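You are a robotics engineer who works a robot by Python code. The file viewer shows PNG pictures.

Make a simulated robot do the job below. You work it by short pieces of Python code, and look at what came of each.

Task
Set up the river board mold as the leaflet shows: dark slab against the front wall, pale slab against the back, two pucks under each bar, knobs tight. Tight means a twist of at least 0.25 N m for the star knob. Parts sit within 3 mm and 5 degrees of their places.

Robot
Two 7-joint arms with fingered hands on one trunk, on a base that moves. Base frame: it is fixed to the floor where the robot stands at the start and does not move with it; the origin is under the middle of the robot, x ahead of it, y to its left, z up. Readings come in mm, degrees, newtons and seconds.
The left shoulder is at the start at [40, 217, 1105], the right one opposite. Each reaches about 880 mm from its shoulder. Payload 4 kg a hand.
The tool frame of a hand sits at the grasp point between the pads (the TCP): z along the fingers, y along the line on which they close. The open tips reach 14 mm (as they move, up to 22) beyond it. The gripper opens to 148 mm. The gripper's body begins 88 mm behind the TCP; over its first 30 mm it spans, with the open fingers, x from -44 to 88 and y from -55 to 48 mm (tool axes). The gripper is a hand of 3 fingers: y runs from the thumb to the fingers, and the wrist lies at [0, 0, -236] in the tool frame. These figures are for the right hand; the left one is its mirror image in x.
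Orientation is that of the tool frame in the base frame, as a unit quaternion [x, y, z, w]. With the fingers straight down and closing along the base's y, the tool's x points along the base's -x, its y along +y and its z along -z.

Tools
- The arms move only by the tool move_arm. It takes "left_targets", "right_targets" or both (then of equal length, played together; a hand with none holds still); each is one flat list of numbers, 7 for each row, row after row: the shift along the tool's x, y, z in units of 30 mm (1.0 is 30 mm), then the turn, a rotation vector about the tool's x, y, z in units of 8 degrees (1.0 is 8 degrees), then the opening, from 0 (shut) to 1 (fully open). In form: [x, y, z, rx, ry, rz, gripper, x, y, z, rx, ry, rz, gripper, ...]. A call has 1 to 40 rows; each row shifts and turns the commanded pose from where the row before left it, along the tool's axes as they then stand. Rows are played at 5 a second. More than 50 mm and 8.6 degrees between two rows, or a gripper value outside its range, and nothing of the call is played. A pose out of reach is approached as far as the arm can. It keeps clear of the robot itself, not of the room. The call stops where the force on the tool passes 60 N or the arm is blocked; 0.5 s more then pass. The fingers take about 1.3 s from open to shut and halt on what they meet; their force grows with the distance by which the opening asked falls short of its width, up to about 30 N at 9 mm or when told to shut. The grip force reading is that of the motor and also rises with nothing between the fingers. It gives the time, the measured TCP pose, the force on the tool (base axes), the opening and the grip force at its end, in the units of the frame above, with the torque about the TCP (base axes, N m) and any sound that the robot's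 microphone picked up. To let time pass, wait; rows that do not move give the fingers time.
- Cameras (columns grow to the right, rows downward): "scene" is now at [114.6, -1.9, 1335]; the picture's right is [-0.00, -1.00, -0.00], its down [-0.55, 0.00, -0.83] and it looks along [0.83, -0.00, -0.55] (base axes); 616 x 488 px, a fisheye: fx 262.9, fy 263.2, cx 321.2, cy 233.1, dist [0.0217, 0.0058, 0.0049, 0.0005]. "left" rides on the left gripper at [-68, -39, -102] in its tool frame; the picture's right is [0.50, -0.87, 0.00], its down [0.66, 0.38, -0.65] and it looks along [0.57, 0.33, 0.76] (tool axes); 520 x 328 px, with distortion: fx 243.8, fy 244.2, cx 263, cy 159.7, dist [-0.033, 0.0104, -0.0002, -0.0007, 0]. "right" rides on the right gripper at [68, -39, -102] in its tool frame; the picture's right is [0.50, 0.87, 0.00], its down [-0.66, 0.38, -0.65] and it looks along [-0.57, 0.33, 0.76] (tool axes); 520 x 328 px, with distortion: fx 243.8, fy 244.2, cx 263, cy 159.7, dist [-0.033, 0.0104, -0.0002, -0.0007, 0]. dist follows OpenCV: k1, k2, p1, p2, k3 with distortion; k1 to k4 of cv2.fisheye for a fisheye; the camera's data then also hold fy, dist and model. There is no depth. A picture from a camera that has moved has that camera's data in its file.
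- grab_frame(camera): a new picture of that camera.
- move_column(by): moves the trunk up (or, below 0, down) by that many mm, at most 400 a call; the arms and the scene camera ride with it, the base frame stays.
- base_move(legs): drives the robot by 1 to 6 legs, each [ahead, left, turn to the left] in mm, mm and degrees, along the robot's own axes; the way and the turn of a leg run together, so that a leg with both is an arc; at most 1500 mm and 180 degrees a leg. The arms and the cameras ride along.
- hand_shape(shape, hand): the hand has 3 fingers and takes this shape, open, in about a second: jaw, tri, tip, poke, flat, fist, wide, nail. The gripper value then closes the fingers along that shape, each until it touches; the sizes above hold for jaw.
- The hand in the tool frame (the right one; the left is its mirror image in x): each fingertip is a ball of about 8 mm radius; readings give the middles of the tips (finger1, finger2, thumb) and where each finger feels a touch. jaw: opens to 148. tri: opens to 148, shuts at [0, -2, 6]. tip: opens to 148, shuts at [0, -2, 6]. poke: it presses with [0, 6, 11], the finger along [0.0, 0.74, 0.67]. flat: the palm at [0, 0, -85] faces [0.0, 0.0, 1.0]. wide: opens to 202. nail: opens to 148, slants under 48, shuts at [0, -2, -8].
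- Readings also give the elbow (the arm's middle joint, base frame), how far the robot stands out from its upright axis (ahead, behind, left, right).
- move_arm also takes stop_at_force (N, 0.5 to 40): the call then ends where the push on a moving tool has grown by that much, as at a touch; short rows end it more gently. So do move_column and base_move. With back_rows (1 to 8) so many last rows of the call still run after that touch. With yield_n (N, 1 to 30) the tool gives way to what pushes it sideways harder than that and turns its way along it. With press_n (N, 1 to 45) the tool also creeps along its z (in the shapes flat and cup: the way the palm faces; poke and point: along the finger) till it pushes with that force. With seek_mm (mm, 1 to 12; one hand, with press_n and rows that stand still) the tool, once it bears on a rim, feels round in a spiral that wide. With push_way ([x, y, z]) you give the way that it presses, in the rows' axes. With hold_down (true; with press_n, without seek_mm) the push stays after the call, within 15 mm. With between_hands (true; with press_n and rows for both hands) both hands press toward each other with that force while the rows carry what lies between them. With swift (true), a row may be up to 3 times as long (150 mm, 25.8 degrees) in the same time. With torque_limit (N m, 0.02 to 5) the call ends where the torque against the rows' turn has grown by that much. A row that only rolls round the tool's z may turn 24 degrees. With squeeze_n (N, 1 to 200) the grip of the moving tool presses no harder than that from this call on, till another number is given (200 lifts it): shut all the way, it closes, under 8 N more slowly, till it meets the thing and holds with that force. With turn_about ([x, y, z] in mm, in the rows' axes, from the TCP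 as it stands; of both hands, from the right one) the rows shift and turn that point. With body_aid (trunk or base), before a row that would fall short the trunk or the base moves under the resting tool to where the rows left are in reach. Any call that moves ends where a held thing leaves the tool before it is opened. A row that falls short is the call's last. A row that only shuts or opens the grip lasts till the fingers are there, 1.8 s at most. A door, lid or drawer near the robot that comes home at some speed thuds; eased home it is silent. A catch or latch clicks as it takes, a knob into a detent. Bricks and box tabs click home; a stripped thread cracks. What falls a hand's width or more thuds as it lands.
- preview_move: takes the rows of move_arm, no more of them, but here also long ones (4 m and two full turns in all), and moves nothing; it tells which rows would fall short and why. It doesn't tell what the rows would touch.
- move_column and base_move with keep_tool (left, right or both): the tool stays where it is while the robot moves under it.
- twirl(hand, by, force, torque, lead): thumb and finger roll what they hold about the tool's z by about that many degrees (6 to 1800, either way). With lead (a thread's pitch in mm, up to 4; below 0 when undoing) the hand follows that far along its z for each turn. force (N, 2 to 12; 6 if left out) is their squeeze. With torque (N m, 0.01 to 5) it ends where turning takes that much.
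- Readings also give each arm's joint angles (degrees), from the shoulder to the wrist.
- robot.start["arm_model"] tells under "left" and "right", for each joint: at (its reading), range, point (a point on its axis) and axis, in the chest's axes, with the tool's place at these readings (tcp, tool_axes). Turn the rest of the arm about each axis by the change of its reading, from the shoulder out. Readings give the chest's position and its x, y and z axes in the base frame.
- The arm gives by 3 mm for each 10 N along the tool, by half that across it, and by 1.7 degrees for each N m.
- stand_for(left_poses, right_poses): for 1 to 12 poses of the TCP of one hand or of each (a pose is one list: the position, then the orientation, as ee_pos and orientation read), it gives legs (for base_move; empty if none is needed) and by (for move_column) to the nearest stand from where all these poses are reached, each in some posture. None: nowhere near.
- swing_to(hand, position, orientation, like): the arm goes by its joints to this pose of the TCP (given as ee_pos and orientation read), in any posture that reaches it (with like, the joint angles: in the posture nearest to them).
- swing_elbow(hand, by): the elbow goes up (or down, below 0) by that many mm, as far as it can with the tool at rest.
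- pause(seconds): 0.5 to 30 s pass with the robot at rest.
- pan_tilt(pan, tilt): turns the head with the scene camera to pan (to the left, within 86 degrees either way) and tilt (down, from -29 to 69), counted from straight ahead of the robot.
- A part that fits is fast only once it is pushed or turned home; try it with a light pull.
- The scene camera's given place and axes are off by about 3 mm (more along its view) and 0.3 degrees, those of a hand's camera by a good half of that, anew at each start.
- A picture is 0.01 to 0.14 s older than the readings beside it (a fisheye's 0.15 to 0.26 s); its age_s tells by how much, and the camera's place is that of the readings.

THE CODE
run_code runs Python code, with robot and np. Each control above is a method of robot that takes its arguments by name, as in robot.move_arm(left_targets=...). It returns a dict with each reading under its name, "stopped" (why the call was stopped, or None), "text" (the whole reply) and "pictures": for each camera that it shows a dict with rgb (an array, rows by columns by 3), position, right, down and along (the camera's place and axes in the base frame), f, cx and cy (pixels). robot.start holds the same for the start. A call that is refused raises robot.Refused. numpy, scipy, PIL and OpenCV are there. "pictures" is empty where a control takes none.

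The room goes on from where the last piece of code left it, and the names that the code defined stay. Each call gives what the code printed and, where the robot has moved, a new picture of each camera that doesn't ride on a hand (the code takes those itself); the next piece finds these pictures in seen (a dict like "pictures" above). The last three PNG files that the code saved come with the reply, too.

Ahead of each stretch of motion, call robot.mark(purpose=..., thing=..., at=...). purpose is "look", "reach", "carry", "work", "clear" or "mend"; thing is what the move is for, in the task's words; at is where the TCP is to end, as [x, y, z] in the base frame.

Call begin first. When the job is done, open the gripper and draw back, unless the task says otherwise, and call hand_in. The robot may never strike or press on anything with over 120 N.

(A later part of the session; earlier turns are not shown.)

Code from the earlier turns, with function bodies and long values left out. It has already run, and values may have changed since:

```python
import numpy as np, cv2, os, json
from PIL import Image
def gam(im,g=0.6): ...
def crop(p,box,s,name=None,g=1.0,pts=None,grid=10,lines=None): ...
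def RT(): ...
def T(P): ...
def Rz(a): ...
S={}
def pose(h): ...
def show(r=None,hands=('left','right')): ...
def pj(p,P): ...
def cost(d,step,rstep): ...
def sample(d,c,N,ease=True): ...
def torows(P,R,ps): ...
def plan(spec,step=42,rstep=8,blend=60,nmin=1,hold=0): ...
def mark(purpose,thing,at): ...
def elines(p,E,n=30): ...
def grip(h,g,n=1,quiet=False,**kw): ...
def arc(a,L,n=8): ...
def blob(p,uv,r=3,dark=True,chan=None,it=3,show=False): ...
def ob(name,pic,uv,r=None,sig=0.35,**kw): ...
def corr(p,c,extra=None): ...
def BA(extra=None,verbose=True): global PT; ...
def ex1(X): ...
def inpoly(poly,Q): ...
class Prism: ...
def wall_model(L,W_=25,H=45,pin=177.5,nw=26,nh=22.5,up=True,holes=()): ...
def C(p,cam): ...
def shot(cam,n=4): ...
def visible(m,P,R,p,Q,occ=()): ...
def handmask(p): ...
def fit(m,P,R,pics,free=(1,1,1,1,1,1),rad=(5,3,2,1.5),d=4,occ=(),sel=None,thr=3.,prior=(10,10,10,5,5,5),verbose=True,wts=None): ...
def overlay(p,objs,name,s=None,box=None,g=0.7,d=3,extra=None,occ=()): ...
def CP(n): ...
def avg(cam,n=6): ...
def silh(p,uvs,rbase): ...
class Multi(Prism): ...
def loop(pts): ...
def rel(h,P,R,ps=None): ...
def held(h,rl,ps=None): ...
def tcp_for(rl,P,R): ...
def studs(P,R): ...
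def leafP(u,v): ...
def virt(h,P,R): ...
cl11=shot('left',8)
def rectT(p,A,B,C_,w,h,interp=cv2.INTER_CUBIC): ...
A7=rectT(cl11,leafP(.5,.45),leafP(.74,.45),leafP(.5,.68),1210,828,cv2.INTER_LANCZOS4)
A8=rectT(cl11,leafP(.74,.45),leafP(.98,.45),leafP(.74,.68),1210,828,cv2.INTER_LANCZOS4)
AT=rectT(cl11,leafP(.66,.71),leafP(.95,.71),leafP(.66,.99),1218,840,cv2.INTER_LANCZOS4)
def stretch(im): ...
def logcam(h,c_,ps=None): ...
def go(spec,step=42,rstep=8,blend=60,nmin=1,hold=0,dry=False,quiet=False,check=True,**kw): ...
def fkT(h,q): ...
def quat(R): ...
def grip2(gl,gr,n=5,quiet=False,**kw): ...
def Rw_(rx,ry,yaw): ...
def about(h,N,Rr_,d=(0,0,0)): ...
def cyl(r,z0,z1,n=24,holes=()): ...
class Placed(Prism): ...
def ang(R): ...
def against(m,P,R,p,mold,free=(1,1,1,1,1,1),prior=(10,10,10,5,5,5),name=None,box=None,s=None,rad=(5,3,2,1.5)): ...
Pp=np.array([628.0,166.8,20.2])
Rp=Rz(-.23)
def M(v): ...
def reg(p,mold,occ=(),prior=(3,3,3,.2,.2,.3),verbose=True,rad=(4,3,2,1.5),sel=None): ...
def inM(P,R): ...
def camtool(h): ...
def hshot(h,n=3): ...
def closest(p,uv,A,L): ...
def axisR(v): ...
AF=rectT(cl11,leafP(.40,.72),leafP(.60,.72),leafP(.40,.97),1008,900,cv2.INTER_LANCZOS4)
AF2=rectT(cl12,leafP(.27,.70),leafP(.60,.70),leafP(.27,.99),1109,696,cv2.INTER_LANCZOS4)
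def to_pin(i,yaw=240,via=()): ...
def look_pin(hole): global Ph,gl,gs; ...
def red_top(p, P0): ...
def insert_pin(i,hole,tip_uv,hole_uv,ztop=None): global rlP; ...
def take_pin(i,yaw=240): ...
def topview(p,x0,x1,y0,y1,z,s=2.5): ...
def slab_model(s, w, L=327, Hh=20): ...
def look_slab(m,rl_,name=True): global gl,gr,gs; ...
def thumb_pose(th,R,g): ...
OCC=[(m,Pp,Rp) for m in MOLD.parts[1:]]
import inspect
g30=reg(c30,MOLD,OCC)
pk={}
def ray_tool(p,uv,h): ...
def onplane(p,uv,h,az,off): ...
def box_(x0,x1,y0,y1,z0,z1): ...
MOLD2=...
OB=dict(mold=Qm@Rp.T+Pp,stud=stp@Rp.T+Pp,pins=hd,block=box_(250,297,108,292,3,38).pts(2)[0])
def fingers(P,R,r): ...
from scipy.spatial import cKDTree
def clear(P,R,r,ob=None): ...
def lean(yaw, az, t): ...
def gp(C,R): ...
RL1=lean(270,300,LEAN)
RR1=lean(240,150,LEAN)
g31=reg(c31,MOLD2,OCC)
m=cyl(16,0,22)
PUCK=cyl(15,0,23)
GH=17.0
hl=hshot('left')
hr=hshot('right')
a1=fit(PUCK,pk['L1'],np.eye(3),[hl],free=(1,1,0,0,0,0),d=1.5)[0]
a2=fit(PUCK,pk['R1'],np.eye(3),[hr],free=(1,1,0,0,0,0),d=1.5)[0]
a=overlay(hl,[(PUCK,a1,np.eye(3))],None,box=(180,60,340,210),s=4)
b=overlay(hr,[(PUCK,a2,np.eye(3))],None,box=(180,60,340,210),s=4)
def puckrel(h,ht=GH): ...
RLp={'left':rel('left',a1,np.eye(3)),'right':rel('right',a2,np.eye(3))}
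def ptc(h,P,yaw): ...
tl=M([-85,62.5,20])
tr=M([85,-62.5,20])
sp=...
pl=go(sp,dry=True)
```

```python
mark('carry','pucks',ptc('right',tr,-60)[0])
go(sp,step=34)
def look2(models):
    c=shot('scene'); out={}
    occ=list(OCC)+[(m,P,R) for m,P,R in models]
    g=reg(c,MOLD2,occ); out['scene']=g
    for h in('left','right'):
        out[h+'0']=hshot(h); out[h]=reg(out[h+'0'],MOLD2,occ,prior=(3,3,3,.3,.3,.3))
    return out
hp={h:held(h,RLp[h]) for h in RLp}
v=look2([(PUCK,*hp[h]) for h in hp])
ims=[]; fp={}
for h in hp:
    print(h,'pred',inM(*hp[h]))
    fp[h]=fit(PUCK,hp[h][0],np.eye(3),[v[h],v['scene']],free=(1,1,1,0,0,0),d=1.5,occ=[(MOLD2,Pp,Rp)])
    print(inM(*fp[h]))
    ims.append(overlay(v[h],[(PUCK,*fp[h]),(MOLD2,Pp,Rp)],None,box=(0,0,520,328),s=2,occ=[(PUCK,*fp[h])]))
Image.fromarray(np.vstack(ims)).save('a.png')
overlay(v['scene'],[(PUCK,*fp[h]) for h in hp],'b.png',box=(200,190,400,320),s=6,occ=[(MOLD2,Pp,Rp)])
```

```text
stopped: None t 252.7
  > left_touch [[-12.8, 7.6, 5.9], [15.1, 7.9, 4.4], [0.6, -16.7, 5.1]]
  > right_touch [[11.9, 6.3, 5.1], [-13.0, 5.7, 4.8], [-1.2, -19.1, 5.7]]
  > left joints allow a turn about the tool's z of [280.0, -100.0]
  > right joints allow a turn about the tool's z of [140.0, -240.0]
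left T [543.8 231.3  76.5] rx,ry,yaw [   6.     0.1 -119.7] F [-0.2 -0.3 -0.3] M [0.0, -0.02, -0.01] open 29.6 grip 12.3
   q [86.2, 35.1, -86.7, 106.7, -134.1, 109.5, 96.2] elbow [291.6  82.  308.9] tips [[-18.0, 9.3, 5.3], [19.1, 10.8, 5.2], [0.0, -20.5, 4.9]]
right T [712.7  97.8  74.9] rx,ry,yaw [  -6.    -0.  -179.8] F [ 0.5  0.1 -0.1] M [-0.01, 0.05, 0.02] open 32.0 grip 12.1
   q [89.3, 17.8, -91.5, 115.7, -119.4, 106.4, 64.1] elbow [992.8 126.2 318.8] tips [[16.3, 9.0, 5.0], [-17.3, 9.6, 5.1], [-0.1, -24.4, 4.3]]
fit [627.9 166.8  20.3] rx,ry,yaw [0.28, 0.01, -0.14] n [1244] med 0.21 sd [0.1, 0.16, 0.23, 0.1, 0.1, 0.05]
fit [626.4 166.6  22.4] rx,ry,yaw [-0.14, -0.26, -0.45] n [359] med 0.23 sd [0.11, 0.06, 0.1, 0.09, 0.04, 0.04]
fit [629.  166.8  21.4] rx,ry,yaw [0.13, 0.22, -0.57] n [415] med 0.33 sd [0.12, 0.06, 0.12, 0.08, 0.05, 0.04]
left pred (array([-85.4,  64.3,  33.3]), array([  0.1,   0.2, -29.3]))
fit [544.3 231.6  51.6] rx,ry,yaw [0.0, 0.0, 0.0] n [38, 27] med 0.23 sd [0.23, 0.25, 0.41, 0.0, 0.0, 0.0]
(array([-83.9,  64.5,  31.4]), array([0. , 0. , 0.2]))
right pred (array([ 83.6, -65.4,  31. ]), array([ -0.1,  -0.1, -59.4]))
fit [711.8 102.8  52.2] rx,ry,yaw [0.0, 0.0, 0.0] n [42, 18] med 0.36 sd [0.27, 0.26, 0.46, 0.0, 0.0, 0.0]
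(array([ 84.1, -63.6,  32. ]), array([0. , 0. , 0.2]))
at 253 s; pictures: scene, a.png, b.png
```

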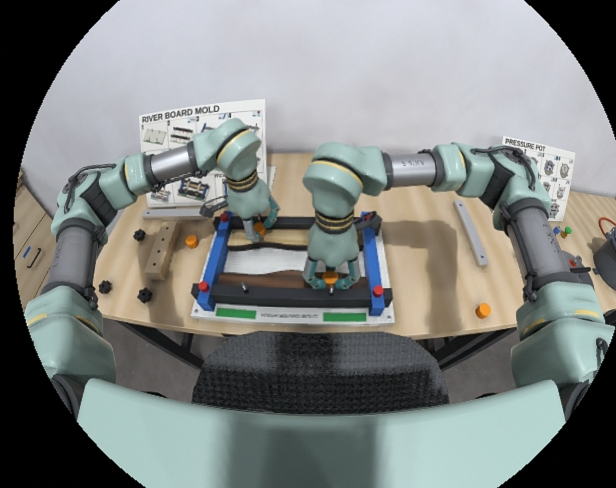

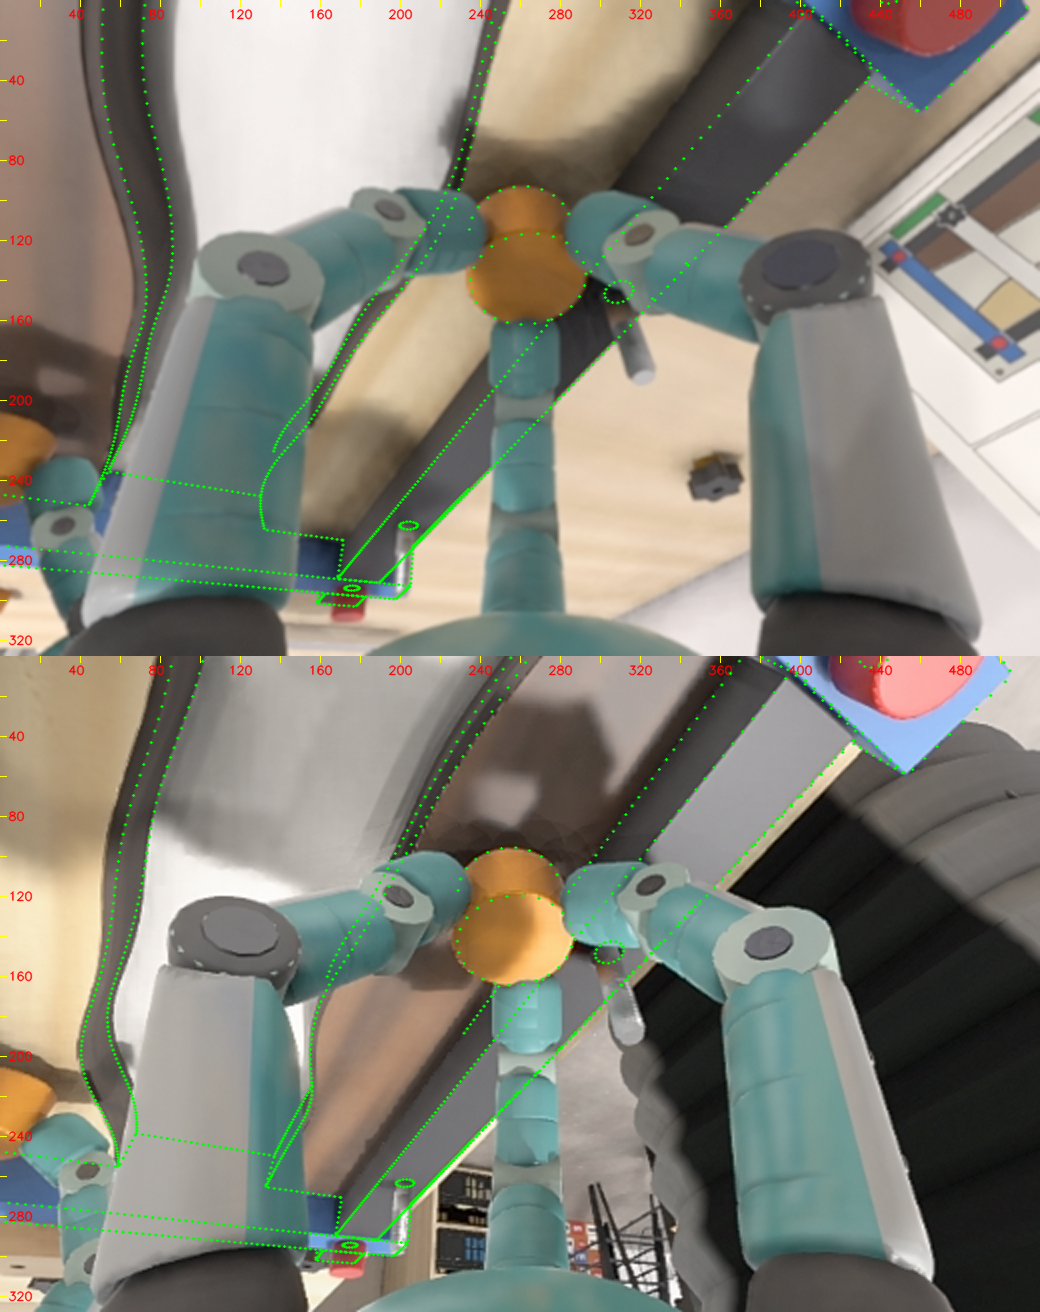

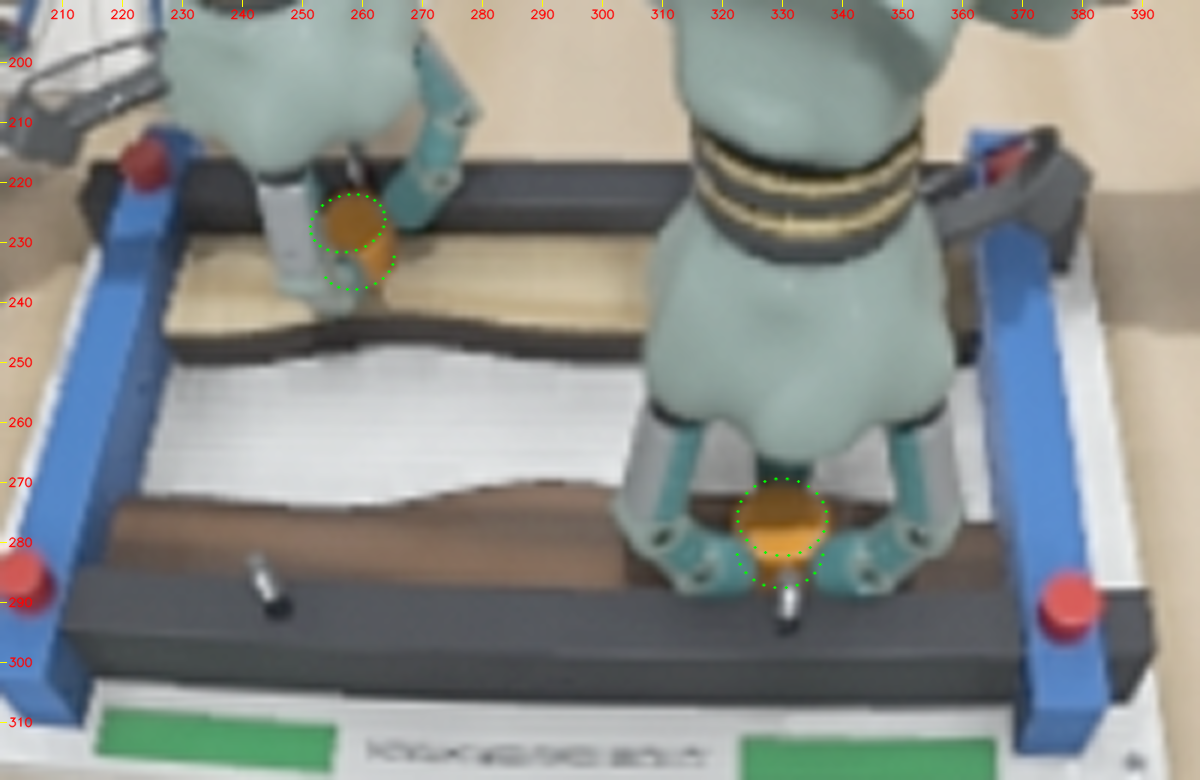

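```python
X7=np.array([[376,452,135.]])
res=[]
for k,p_ in list(globals().items()):
    if isinstance(p_,dict) and 'rgb' in p_ and 'position' in p_:
        try:
            u=pj(p_,X7)[0]; d=X7[0]-T(p_['position']); H_,W_=p_['rgb'].shape[:2]
            if 0<u[0]<W_ and 0<u[1]<H_ and (RT()@d)@np.array(p_['along'])>0: res.append((round(float(np.linalg.norm(d))),k,u.round().tolist()))
        except Exception as e: pass
print(sorted(res))
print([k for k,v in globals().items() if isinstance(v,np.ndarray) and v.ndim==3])
import glob,os
print(sorted(glob.glob('*.png')))
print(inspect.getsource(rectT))
```

```text
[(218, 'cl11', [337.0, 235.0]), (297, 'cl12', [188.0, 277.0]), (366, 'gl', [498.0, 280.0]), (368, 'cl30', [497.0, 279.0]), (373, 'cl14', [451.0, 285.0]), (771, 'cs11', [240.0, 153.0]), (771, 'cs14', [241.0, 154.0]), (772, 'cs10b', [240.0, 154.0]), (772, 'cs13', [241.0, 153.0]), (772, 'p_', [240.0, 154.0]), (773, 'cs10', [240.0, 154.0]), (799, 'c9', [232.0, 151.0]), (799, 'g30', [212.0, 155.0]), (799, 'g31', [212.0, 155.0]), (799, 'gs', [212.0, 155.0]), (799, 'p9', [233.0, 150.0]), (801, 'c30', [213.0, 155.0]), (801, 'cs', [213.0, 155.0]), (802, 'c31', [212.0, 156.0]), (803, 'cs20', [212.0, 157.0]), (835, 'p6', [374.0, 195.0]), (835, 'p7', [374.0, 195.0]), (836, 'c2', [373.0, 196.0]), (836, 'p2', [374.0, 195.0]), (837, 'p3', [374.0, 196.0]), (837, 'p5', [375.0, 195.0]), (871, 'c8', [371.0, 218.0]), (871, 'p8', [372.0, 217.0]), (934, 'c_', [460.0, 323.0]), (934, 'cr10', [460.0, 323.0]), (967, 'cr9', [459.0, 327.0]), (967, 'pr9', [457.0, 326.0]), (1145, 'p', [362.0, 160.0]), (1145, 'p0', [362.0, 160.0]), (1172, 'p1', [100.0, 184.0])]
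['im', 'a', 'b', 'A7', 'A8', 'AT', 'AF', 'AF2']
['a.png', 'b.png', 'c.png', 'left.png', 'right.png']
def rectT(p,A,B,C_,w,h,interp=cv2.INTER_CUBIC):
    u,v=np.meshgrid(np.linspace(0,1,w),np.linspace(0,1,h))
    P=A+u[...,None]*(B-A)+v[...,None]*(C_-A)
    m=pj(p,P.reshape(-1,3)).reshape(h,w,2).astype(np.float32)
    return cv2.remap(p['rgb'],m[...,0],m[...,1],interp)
at 253 s; pictures: none, as the robot has not moved
```

```python
print(A7.shape,A8.shape,AT.shape,AF.shape,AF2.shape)
crop(cl11,(0,0,520,328),2,'a.png',1.3)
Image.fromarray(A7.astype(np.uint8)).save('b.png'); Image.fromarray(A8.astype(np.uint8)).save('c.png')
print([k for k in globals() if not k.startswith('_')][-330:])
```

```text
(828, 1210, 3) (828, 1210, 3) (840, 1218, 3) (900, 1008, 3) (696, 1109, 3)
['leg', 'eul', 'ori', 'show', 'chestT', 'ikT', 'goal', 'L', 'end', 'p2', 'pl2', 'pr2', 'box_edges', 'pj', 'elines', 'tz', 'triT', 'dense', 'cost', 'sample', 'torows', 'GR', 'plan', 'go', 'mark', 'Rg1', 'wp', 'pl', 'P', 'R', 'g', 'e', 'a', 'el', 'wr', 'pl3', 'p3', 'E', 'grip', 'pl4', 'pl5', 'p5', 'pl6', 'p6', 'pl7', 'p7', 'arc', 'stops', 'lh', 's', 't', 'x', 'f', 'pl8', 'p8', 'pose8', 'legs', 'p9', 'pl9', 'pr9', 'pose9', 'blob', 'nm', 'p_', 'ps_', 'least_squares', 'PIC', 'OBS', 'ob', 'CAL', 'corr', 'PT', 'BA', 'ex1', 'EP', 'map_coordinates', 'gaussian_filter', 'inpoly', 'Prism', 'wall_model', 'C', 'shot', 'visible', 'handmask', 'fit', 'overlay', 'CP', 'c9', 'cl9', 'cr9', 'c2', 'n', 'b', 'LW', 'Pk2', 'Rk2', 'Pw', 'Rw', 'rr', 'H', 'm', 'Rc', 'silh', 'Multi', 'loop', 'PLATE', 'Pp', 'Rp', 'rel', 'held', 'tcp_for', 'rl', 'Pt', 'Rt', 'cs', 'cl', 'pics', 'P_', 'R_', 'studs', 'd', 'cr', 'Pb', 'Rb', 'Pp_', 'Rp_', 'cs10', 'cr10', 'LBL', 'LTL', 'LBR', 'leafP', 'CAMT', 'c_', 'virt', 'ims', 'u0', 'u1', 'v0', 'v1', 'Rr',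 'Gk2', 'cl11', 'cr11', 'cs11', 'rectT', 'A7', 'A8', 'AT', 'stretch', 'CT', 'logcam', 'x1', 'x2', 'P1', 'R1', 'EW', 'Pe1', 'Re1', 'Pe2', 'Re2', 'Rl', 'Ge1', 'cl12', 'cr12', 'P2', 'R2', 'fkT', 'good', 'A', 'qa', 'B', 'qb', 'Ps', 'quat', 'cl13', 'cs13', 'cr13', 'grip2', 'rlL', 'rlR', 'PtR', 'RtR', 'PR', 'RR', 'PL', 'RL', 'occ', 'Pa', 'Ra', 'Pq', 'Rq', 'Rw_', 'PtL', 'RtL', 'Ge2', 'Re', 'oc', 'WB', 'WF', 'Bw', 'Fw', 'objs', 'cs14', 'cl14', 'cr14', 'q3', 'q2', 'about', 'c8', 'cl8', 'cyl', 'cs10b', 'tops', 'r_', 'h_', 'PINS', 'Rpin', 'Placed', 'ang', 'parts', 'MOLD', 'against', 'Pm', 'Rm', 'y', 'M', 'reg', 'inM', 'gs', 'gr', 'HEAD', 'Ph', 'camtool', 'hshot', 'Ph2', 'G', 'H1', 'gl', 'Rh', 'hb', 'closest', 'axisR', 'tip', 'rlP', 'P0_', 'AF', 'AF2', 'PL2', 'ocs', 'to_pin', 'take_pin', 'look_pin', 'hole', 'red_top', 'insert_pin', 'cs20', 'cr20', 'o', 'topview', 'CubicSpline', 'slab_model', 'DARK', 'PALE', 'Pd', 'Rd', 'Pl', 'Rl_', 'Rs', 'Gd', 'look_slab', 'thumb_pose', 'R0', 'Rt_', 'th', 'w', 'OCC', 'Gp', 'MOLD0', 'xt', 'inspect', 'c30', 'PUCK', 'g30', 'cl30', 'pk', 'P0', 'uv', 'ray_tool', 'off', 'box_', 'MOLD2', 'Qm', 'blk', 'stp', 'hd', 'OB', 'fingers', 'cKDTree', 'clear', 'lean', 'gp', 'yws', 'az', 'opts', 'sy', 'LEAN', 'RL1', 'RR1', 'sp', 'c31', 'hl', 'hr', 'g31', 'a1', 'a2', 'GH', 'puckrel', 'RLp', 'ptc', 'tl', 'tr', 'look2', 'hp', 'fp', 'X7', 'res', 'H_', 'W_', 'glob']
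at 253 s; pictures: a.png, b.png, c.png
```

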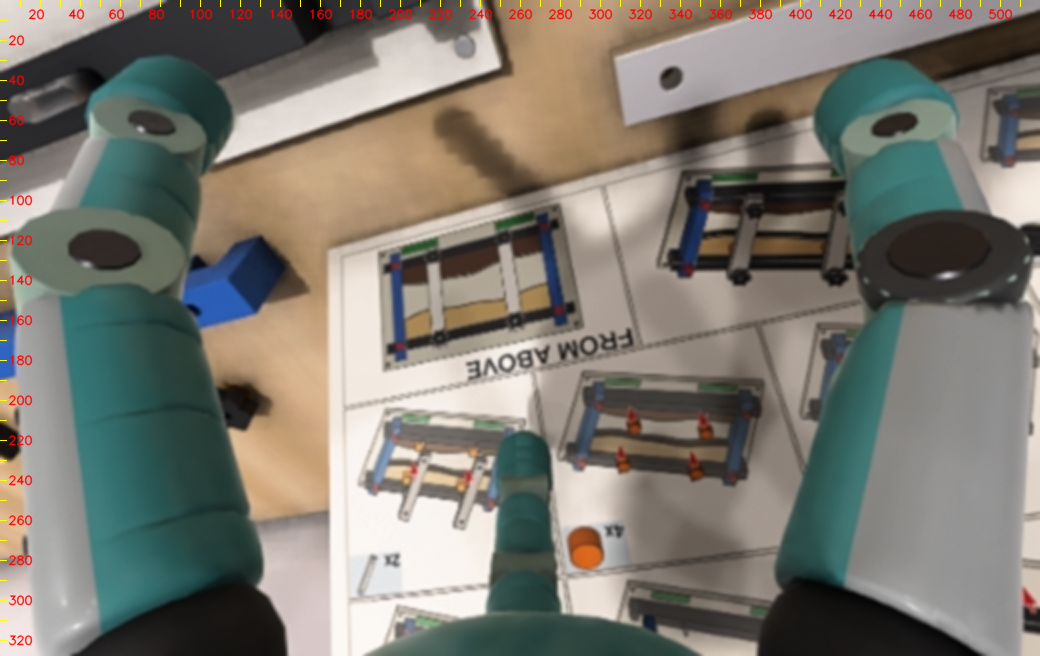

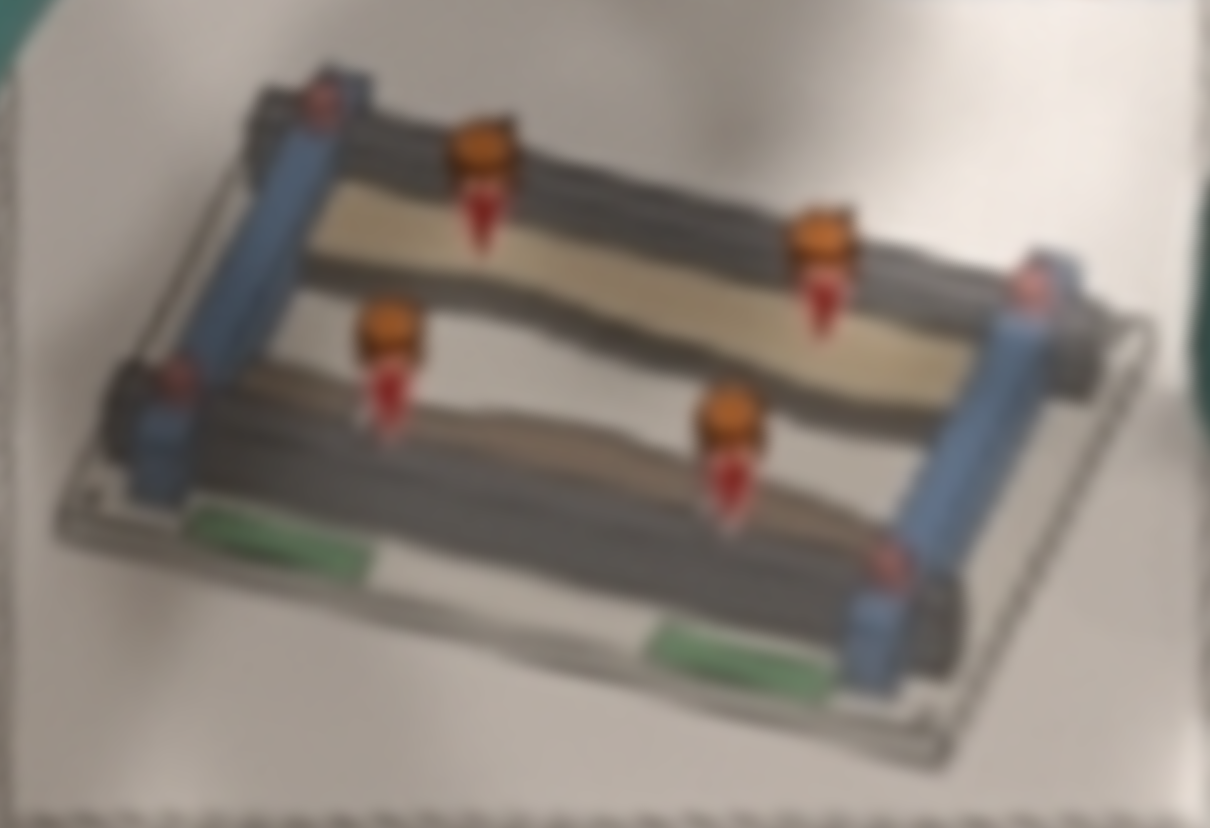

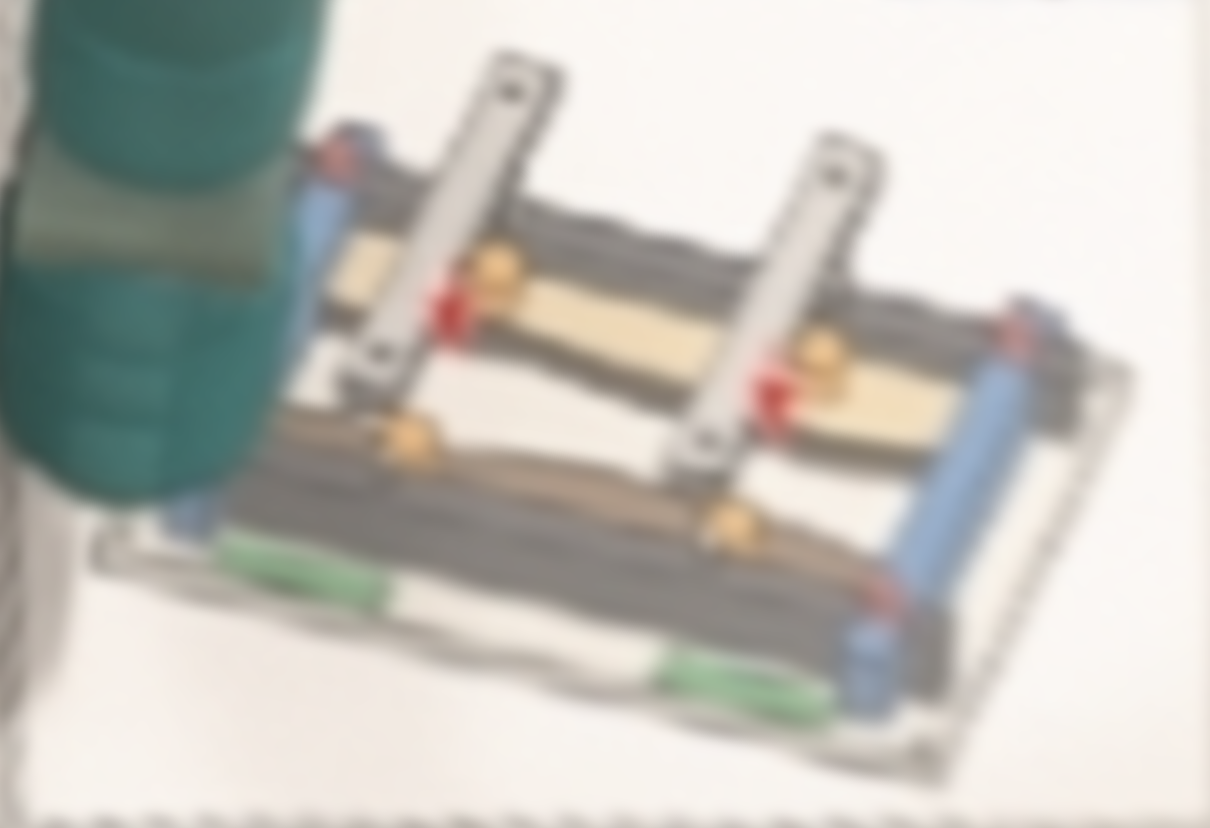

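```python
def cen(A,uv,ch,r=45,lo=.4):
    g=A.astype(float)@np.array(ch,float); c=np.array(uv,float)
    for _ in range(4):
        yy,xx=np.mgrid[int(c[1])-r:int(c[1])+r+1,int(c[0])-r:int(c[0])+r+1]; v=g[yy,xx]; d=np.hypot(xx-c[0],yy-c[1])
        bg=np.percentile(v[d<r],20); w=np.clip((v-bg)/(v[d<r*.6].max()-bg)-lo,0,1)*(d<r*.8); c=np.array([(w*xx).sum(),(w*yy).sum()])/w.sum()
    return c
pn=np.array([cen(A7,u,(1,-1,0),35) for u in[(322,103),(1033,290),(177,380),(888,565)]])
pu=np.array([cen(A7,u,(.3,1,-1.3),42) for u in[(483,152),(823,238),(390,325),(731,410)]])
ar=np.array([cen(A7,u,(1,-1,0),42) for u in[(483,212),(823,298),(390,392),(731,478)]])
print(pn,pu,ar)
ex=(pn[1]-pn[0]+pn[3]-pn[2])/2; ey=(pn[0]-pn[2]+pn[1]-pn[3])/2
hx=abs(inM(OCC[0][1]+OCC[0][2]@OCC[0][0].pts(3)[0].mean(0),np.eye(3))[0][0]); print('pin x',hx)
for q in(pu,ar):
    dx=(q[1]-q[0]+q[3]-q[2])/2; dy=(q[0]-q[2]+q[1]-q[3])/2
    print(dx@ex/(ex@ex)*hx, dy@ey/(ey@ey)*97.5, dy/ey*97.5)
pn8=np.array([cen(A8,u,(1,-1,0),35) for u in[(338,160),(1016,338),(884,597)]]); pu8=np.array([cen(A8,u,(0.3,1,-1.3),36,.55) for u in[(497,265),(822,352),(410,437),(733,523)]])
ey8=pn8[1]-pn8[2]; dy=(pu8[0]-pu8[2]+pu8[1]-pu8[3])/2; print(pn8,pu8,dy/ey8*97.5)
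```

```text
[[ 321.2  102.1]
 [1031.1  287. ]
 [ 177.4  378. ]
 [ 887.8  564.2]] [[482.3 149.4]
 [822.2 238.3]
 [390.5 326.3]
 [731.  415.1]] [[482.7 208.6]
 [823.6 293. ]
 [390.  387.5]
 [731.6 475.9]]
pin x 0.0
0.0 62.30931834948805 [62.1 62.4]
0.0 63.55939338085048 [62.7 63.8]
[[ 337.   157.8]
 [1014.1  335.6]
 [ 879.5  595.3]] [[497.1 275. ]
 [824.2 364.9]
 [410.8 438.4]
 [735.8 524.9]] [63.3 60.7]
at 253 s; pictures: none, as the robot has not moved
```

```python
TG={'left':M([-85,62.4,20]),'right':M([85,-62.4,20])}
sp={}
for h in TG:
    P,R=pose(h); d=TG[h]-fp[h][0]; print(h,d)
    sp[h]=[(P+[d[0],d[1],-4],R,0,.3),(P+d+[0,0,-2],R,0,.2)]
PS0={h:pose(h) for h in TG}
mark('carry','pucks',sp['right'][-1][0])
r=go(sp,stop_at_force=4,blend=3)
for h in TG: print(h,pose(h)[0]-PS0[h][0])
```

```text
left [ -1.1  -2.1 -11.4]
right [  0.9   1.2 -12. ]
stopped: stopped in row 2 (left hand): the force on the tool changed by as much as was asked; the commanded pose now lies on the row's line, as far along as the tool got t 254.1
  > left_touch [[-12.6, 8.3, 4.7], [15.2, 8.1, 4.3], [-0.3, -16.3, 4.8]]
  > right_touch [[12.1, 6.0, 5.0], [-13.9, 7.2, 5.5], [-1.4, -20.3, 5.5]]
  > left joints allow a turn about the tool's z of [280.0, -100.0]
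  > right joints allow a turn about the tool's z of [140.0, -240.0]
  > stopped in row 2 (left hand) the force on the tool changed by as much as was asked; the commanded pose now lies on the row's line, as far along as the tool got
left T [543.  230.5  65.9] rx,ry,yaw [   6.     0.1 -119.7] F [0.  1.2 1.2] M [-0.02, 0.02, -0.01] open 29.8 grip 12.5
   q [85.0, 35.4, -87.0, 106.9, -134.7, 108.7, 96.6] elbow [292.3  85.  300.7] tips [[-17.2, 10.1, 5.5], [19.8, 11.2, 5.2], [0.0, -20.5, 4.9]]
right T [714.2 101.3  64.1] rx,ry,yaw [  -5.9   -0.  -179.8] F [1.4 1.1 1.4] M [0.03, 0.01, -0.04] open 32.4 grip 12.2
   q [88.3, 18.0, -92.4, 115.1, -120.4, 105.5, 63.8] elbow [994.  126.  311.1] tips [[16.3, 9.0, 5.0], [-17.3, 9.1, 4.7], [-0.4, -26.4, 5.1]]
left [ -0.9  -0.7 -10.6]
right [  1.4   3.4 -10.8]
at 254 s; pictures: scene
```

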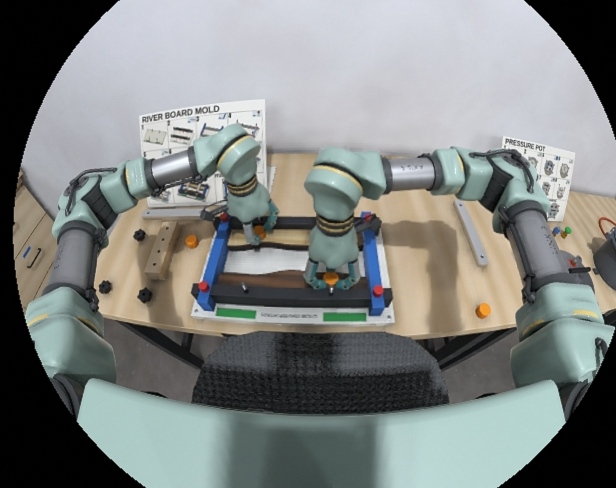

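```python
def pucklook(est):
    v=look2([(PUCK,est[h],np.eye(3)) for h in est]); ims=[]; fp={}
    for h in est:
        fp[h]=fit(PUCK,est[h],np.eye(3),[v[h],v['scene']],free=(1,1,1,0,0,0),d=1.5,occ=[(MOLD2,Pp,Rp)],verbose=False)
        f2=fit(PUCK,fp[h][0],np.eye(3),[v[h],v['scene']],free=(1,1,1,1,1,0),d=1.5,occ=[(MOLD2,Pp,Rp)],verbose=False)
        f3=fit(PUCK,fp[h][0],np.eye(3),[v['scene']],free=(1,1,0,0,0,0),d=1.5,occ=[(MOLD2,Pp,Rp)],verbose=False)
        print(h,inM(*fp[h])[0],'free tilt',inM(*f2),'scene',inM(*f3)[0])
        ims.append(overlay(v[h],[(PUCK,*fp[h]),(MOLD2,Pp,Rp)],None,box=(180,50,360,200),s=4,occ=[(PUCK,*fp[h])]))
    Image.fromarray(np.hstack(ims)).save('a.png')
    overlay(v['scene'],[(PUCK,*fp[h]) for h in est],'b.png',box=(200,190,400,320),s=6,occ=[(MOLD2,Pp,Rp)])
    return v,fp
v,fp=pucklook(TG)
```

```text
fit [628.  166.8  20.2] rx,ry,yaw [0.26, 0.06, -0.12] n [1241] med 0.21 sd [0.1, 0.16, 0.23, 0.11, 0.1, 0.05]
fit [627.5 167.2  21.6] rx,ry,yaw [-0.18, -0.22, -0.46] n [375] med 0.25 sd [0.1, 0.06, 0.1, 0.09, 0.04, 0.04]
fit [628.6 166.7  21. ] rx,ry,yaw [0.22, 0.09, -0.35] n [415] med 0.28 sd [0.11, 0.06, 0.09, 0.08, 0.04, 0.05]
left [-85.4  63.3  21.5] free tilt (array([-85.4,  64.3,  21.5]), array([ 5. , -0.6,  0.2])) scene [-85.2  62.7  21.5]
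right [ 85.7 -60.   22.2] free tilt (array([ 85.9, -61. ,  22.3]), array([-4.2, -0.1,  0.2])) scene [ 85.3 -62.7  22.2]
at 254 s; pictures: a.png, b.png
```

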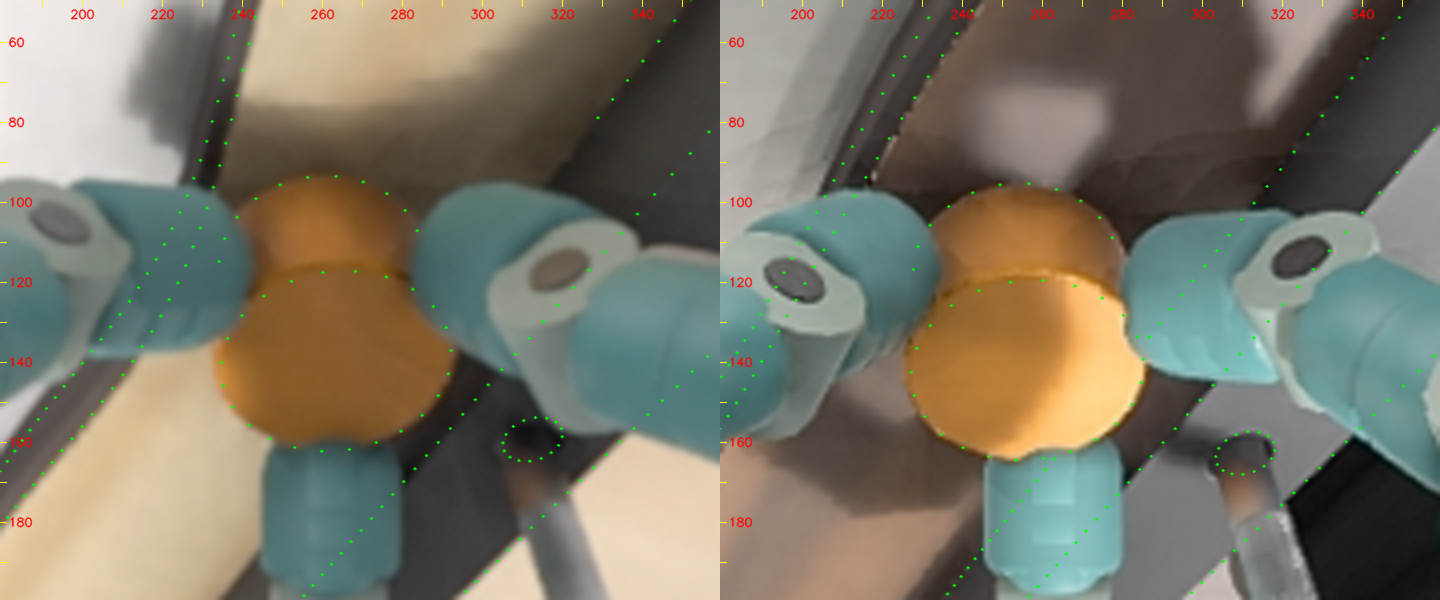

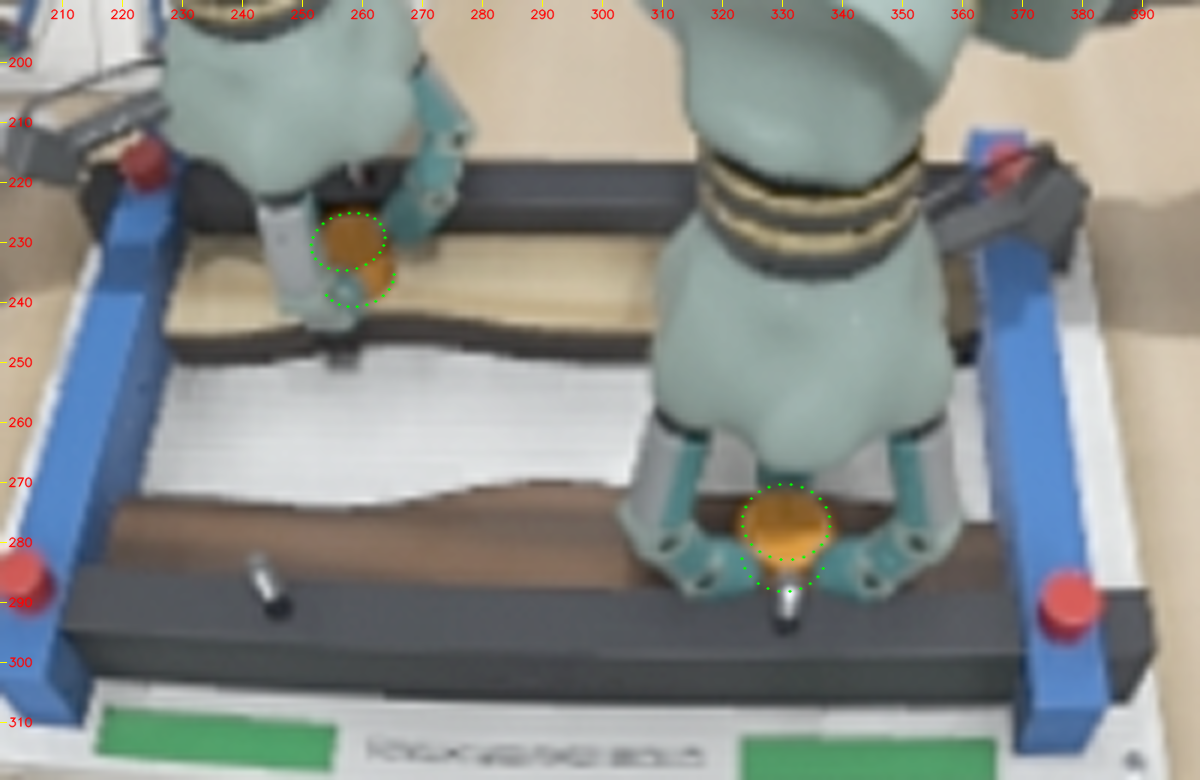

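```python
for r_,h_ in((15,22),(15,24),(15.5,22),(15.5,24),(16,22),(16,24)):
    m=cyl(r_,0,h_,n=36); print(r_,h_)
    for h in fp:
        f2=fit(m,fp[h][0],np.eye(3),[v[h],v['scene']],free=(1,1,1,1,1,0),d=1.5,occ=[(MOLD2,Pp,Rp)],verbose=True,prior=(10,10,10,10,10,10)); print('    ',inM(*f2)[0])
```

```text
15 22
fit [542.4 231.   42.9] rx,ry,yaw [4.72, 0.13, 0.01] n [28, 14] med 0.23 sd [0.54, 0.62, 0.65, 1.87, 1.13, 0.0]
     [-85.9  63.9  22.7]
fit [714.5 106.4  44.2] rx,ry,yaw [-3.06, -0.91, 0.02] n [33, 8] med 0.19 sd [0.37, 0.38, 0.48, 1.4, 1.01, 0.0]
     [ 86.7 -60.1  24. ]
15 24
fit [543.2 232.   40.5] rx,ry,yaw [6.06, -1.1, -0.06] n [29, 15] med 0.17 sd [0.41, 0.51, 0.6, 1.43, 0.95, 0.0]
     [-85.   64.9  20.3]
fit [712.4 105.5  40.9] rx,ry,yaw [-2.6, 3.37, -0.08] n [33, 7] med 0.24 sd [0.46, 0.42, 0.6, 1.3, 0.82, 0.0]
     [ 84.6 -60.9  20.7]
15.5 22
fit [543.2 231.3  41.6] rx,ry,yaw [2.54, -0.54, -0.01] n [27, 15] med 0.14 sd [0.4, 0.51, 0.45, 1.67, 1.23, 0.0]
     [-85.   64.2  21.4]
fit [712.7 105.4  41.9] rx,ry,yaw [-3.17, 0.92, -0.03] n [32, 8] med 0.17 sd [0.35, 0.36, 0.47, 1.37, 0.69, 0.0]
     [ 85.  -61.1  21.7]
15.5 24
fit [542.6 231.1  40. ] rx,ry,yaw [2.46, 0.28, 0.01] n [18, 14] med 0.07 sd [0.59, 0.74, 0.52, 1.87, 1.4, 0.0]
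     [-85.7  64.   19.8]
fit [712.5 105.3  39.7] rx,ry,yaw [-2.84, 1.13, -0.03] n [24, 8] med 0.23 sd [0.58, 0.8, 0.57, 2.01, 0.84, 0.0]
     [ 84.7 -61.1  19.5]
16 22
fit [544.4 232.   39.5] rx,ry,yaw [1.47, -0.49, -0.01] n [28, 17] med 0.16 sd [0.55, 0.59, 0.63, 1.42, 1.23, 0.0]
     [-83.8  64.9  19.3]
fit [711.3 104.4  39.5] rx,ry,yaw [-2.83, 0.34, -0.01] n [27, 8] med 0.15 sd [0.54, 0.76, 0.63, 1.8, 0.69, 0.0]
     [ 83.6 -62.   19.3]
16 24
fit [543.5 231.5  38.1] rx,ry,yaw [1.02, 0.68, 0.01] n [17, 9] med 0.08 sd [0.78, 0.73, 0.68, 1.67, 1.39, 0.0]
     [-84.8  64.3  17.9]
fit [712.9 106.2  38.8] rx,ry,yaw [1.23, -1.43, -0.02] n [27, 9] med 0.16 sd [0.59, 0.56, 0.52, 1.19, 0.97, 0.0]
     [ 85.1 -60.3  18.6]
at 254 s; pictures: none, as the robot has not moved
```

```python
Pl,Rl=pose('left'); Pr,Rr=pose('right')
mark('carry','pucks',Pl+[0,-1.8,0])
go({'left':[(Pl+[0,-1.8,1.0],Rl,0),(Pl+[0,-1.8,-.4],Rl,0,.05)]},blend=0,quiet=True)
Pl2,_=pose('left'); print(Pl2-Pl,np.array(S['left_wrist_force'])@RT())
mark('clear','pucks',Pr+[0,6,45])
grip2(.25,.26,n=1,quiet=True); show()
Pl,Rl=pose('left'); Pr,Rr=pose('right')
go({'left':[(Pl+[0,-1.5,4],Rl,.26,.15),(Pl+[0,-3,22],Rl,.27,.4),(Pl+[0,-5,60],Rl,.32)],
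    'right':[(Pr+[0,4,3],Rr,.27,.15),(Pr+[0,6,22],Rr,.28,.4),(Pr+[0,8,60],Rr,.32)]},blend=3)
v,fp=pucklook(TG)
```

```text
[ 0.1 -2.3 -1.5] [ 0.4 -0.   1.5]
left T [542.3 227.3  66.1] rx,ry,yaw [   6.     0.1 -119.7] F [-0.2 -0.5  0.2] M [0.02, -0.01, -0.02] open 36.4 grip 0.0
   q [85.0, 35.6, -86.9, 107.8, -134.9, 108.8, 97.2] elbow [289.6  78.8 298.5] tips [[-22.7, 13.3, 6.0], [23.5, 12.8, 6.3], [-0.6, -26.8, 6.0]]
right T [714.5 101.2  64.3] rx,ry,yaw [  -5.9   -0.  -179.8] F [-0.3  3.7  1.5] M [-0.01, 0.03, -0.03] open 39.7 grip 0.1
   q [88.3, 18.0, -92.4, 115.3, -120.3, 105.5, 63.8] elbow [993.6 126.9 312.9] tips [[18.2, 10.3, 4.4], [-18.7, 10.8, 4.8], [-0.3, -27.8, 3.1]]
stopped: None t 258.3
  > left joints allow a turn about the tool's z of [280.0, -100.0]
  > right joints allow a turn about the tool's z of [140.0, -230.0]
left T [544.6 223.1 126.2] rx,ry,yaw [   6.     0.1 -119.7] F [ 0.4 -0.6  0.5] M [-0.02, -0.0, -0.01] open 45.2 grip 0.1
   q [91.9, 35.5, -85.2, 108.4, -130.6, 114.3, 95.0] elbow [289.8  82.  337.3] tips [[-26.9, 16.4, 5.0], [27.8, 16.1, 6.6], [0.8, -31.0, 5.7]]
right T [712.8 107.  125.3] rx,ry,yaw [  -6.    -0.  -179.8] F [0.3 0.1 0.4] M [-0.04, -0.01, 0.01] open 47.8 grip 0.1
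   q [94.8, 18.0, -88.6, 113.6, -114.2, 109.6, 60.5] elbow [994.3 126.3 355.3] tips [[27.6, 15.9, 6.3], [-27.0, 16.7, 5.4], [0.3, -31.6, 5.7]]
fit [627.8 167.   19.9] rx,ry,yaw [0.3, 0.08, -0.1] n [1249] med 0.22 sd [0.1, 0.16, 0.23, 0.1, 0.1, 0.05]
fit [627.3 166.7  22. ] rx,ry,yaw [-1.01, -0.32, -0.57] n [516] med 0.27 sd [0.16, 0.06, 0.12, 0.08, 0.05, 0.04]
fit [628.3 166.8  21.8] rx,ry,yaw [0.3, 0.09, -0.56] n [529] med 0.38 sd [0.12, 0.07, 0.14, 0.07, 0.06, 0.04]
left [-84.2  60.2  21.9] free tilt (array([-85. ,  61.6,  22.6]), array([5. , 1.6, 0.3])) scene [-83.6  60.3  21.9]
right [ 85.1 -60.7  19.8] free tilt (array([ 84.6, -59.2,  20.4]), array([4.7, 1. , 0.3])) scene [ 85.7 -61.2  19.8]
at 258 s; pictures: scene, a.png, b.png
```

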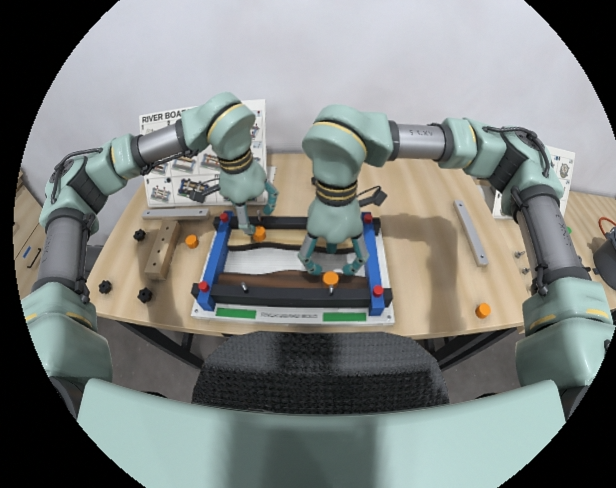

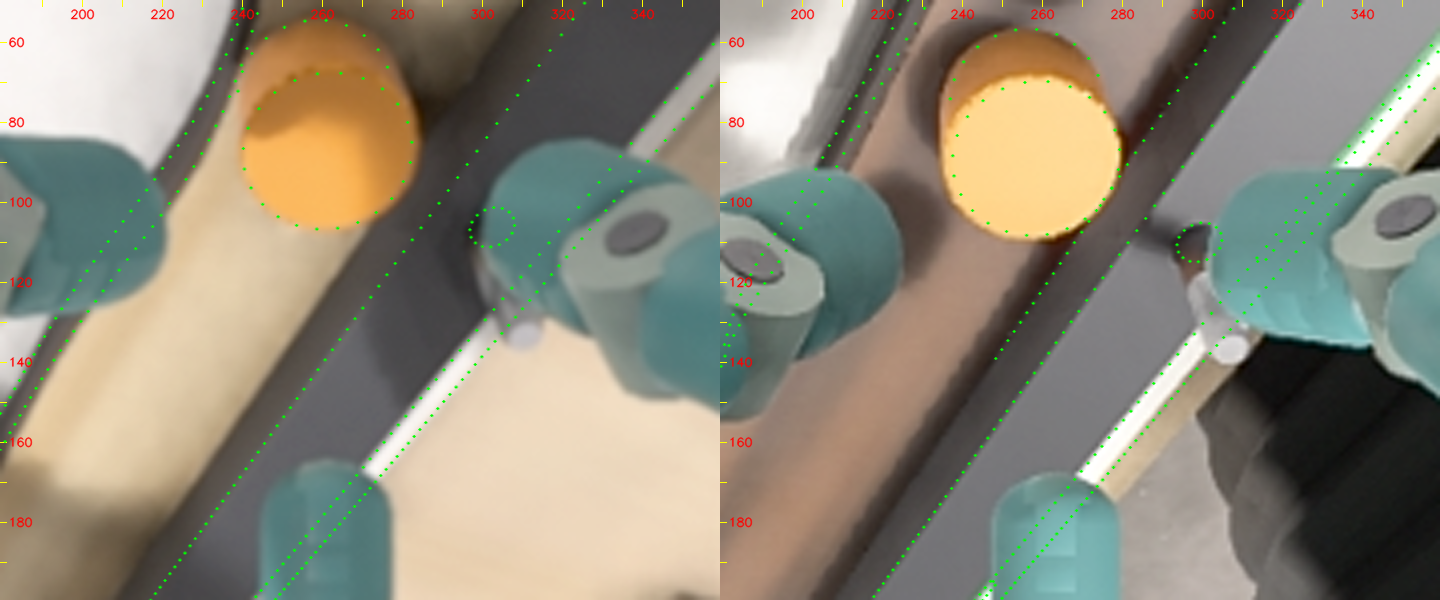

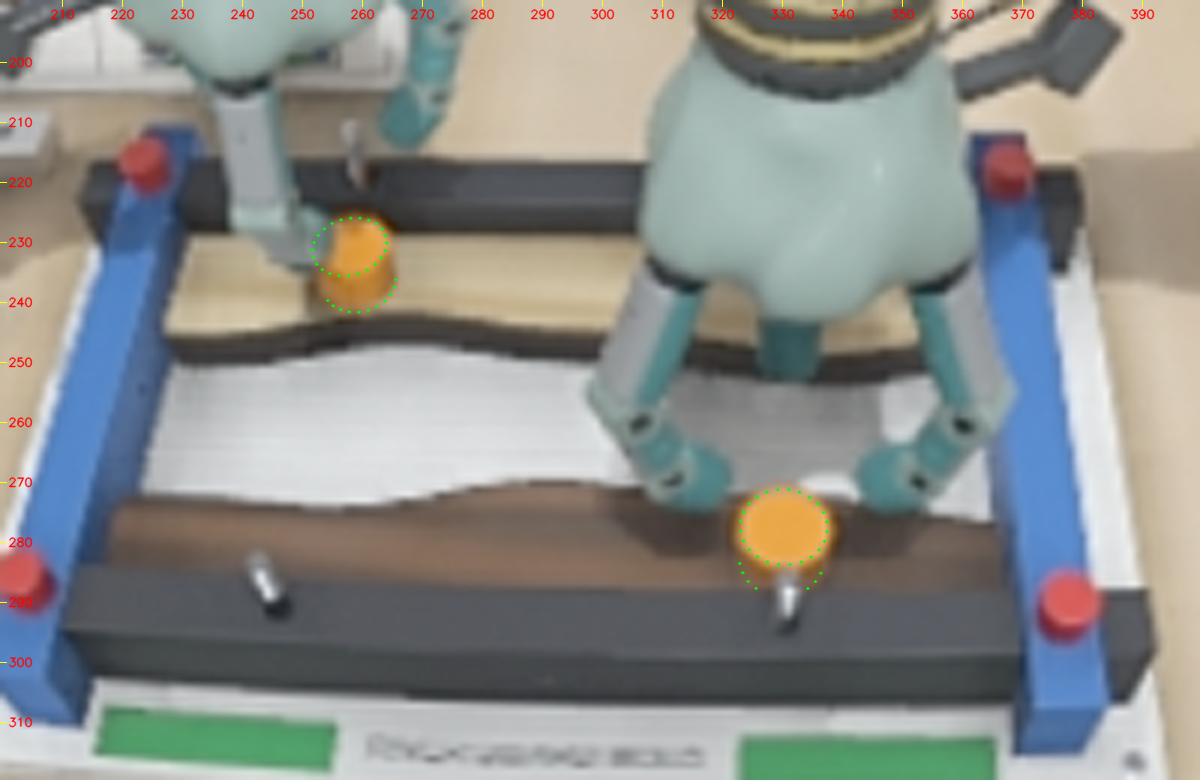

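```python
WALLS=Multi([p_ for p_ in MOLD2.parts[:5]])
print([type(p_).__name__ for p_ in MOLD2.parts])
vA=v
for h in('left','right'):
    q=reg(v[h+'0'],WALLS,list(OCC)+[(PUCK,*fp[k]) for k in fp]+[(MOLD2.parts[5],Pp,Rp),(MOLD2.parts[6],Pp,Rp)],prior=(3,3,3,.3,.3,.3)); v[h+'w']=q
def mview(p,x0,x1,y0,y1,z,s=6,g=.6):
    im=rectT(p,M([x0,y1,z]),M([x1,y1,z]),M([x0,y0,z]),int((x1-x0)*s),int((y1-y0)*s)); im=np.ascontiguousarray(gam(im,g))
    return im,(lambda x,y:(int((x-x0)*s),int((y1-y)*s)))
ims=[]
for h,x0,x1,y0,y1,yl in(('right',-20,170,-115,-20,-85),('left',-170,20,20,115,85)):
    im,f=mview(v[h+'w'],x0,x1,y0,y1,20)
    for x in range(x0,x1,4): cv2.circle(im,f(x,yl),1,(0,255,0),-1)
    for k in(5,6):
        Q=MOLD2.parts[k].pts(4)[0]
        for q in Q[Q[:,2]>19]: cv2.circle(im,f(q[0],q[1]),1,(255,0,255),-1)
    ims.append(im)
Image.fromarray(np.vstack(ims)).save('a.png')
overlay(v['rightw'],[(MOLD2,Pp,Rp)],'b.png',box=(0,0,520,328),s=2,g=.6)
```

```text
['Multi', 'Placed', 'Placed', 'Placed', 'Placed', 'Placed', 'Placed']
fit [627.7 166.3  22. ] rx,ry,yaw [-0.54, -0.0, -0.36] n [388] med 0.28 sd [0.17, 0.07, 0.11, 0.13, 0.06, 0.05]
fit [627.9 167.1  22.6] rx,ry,yaw [0.23, -0.3, -0.31] n [393] med 0.28 sd [0.13, 0.08, 0.16, 0.08, 0.08, 0.05]
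at 258 s; pictures: a.png, b.png
```

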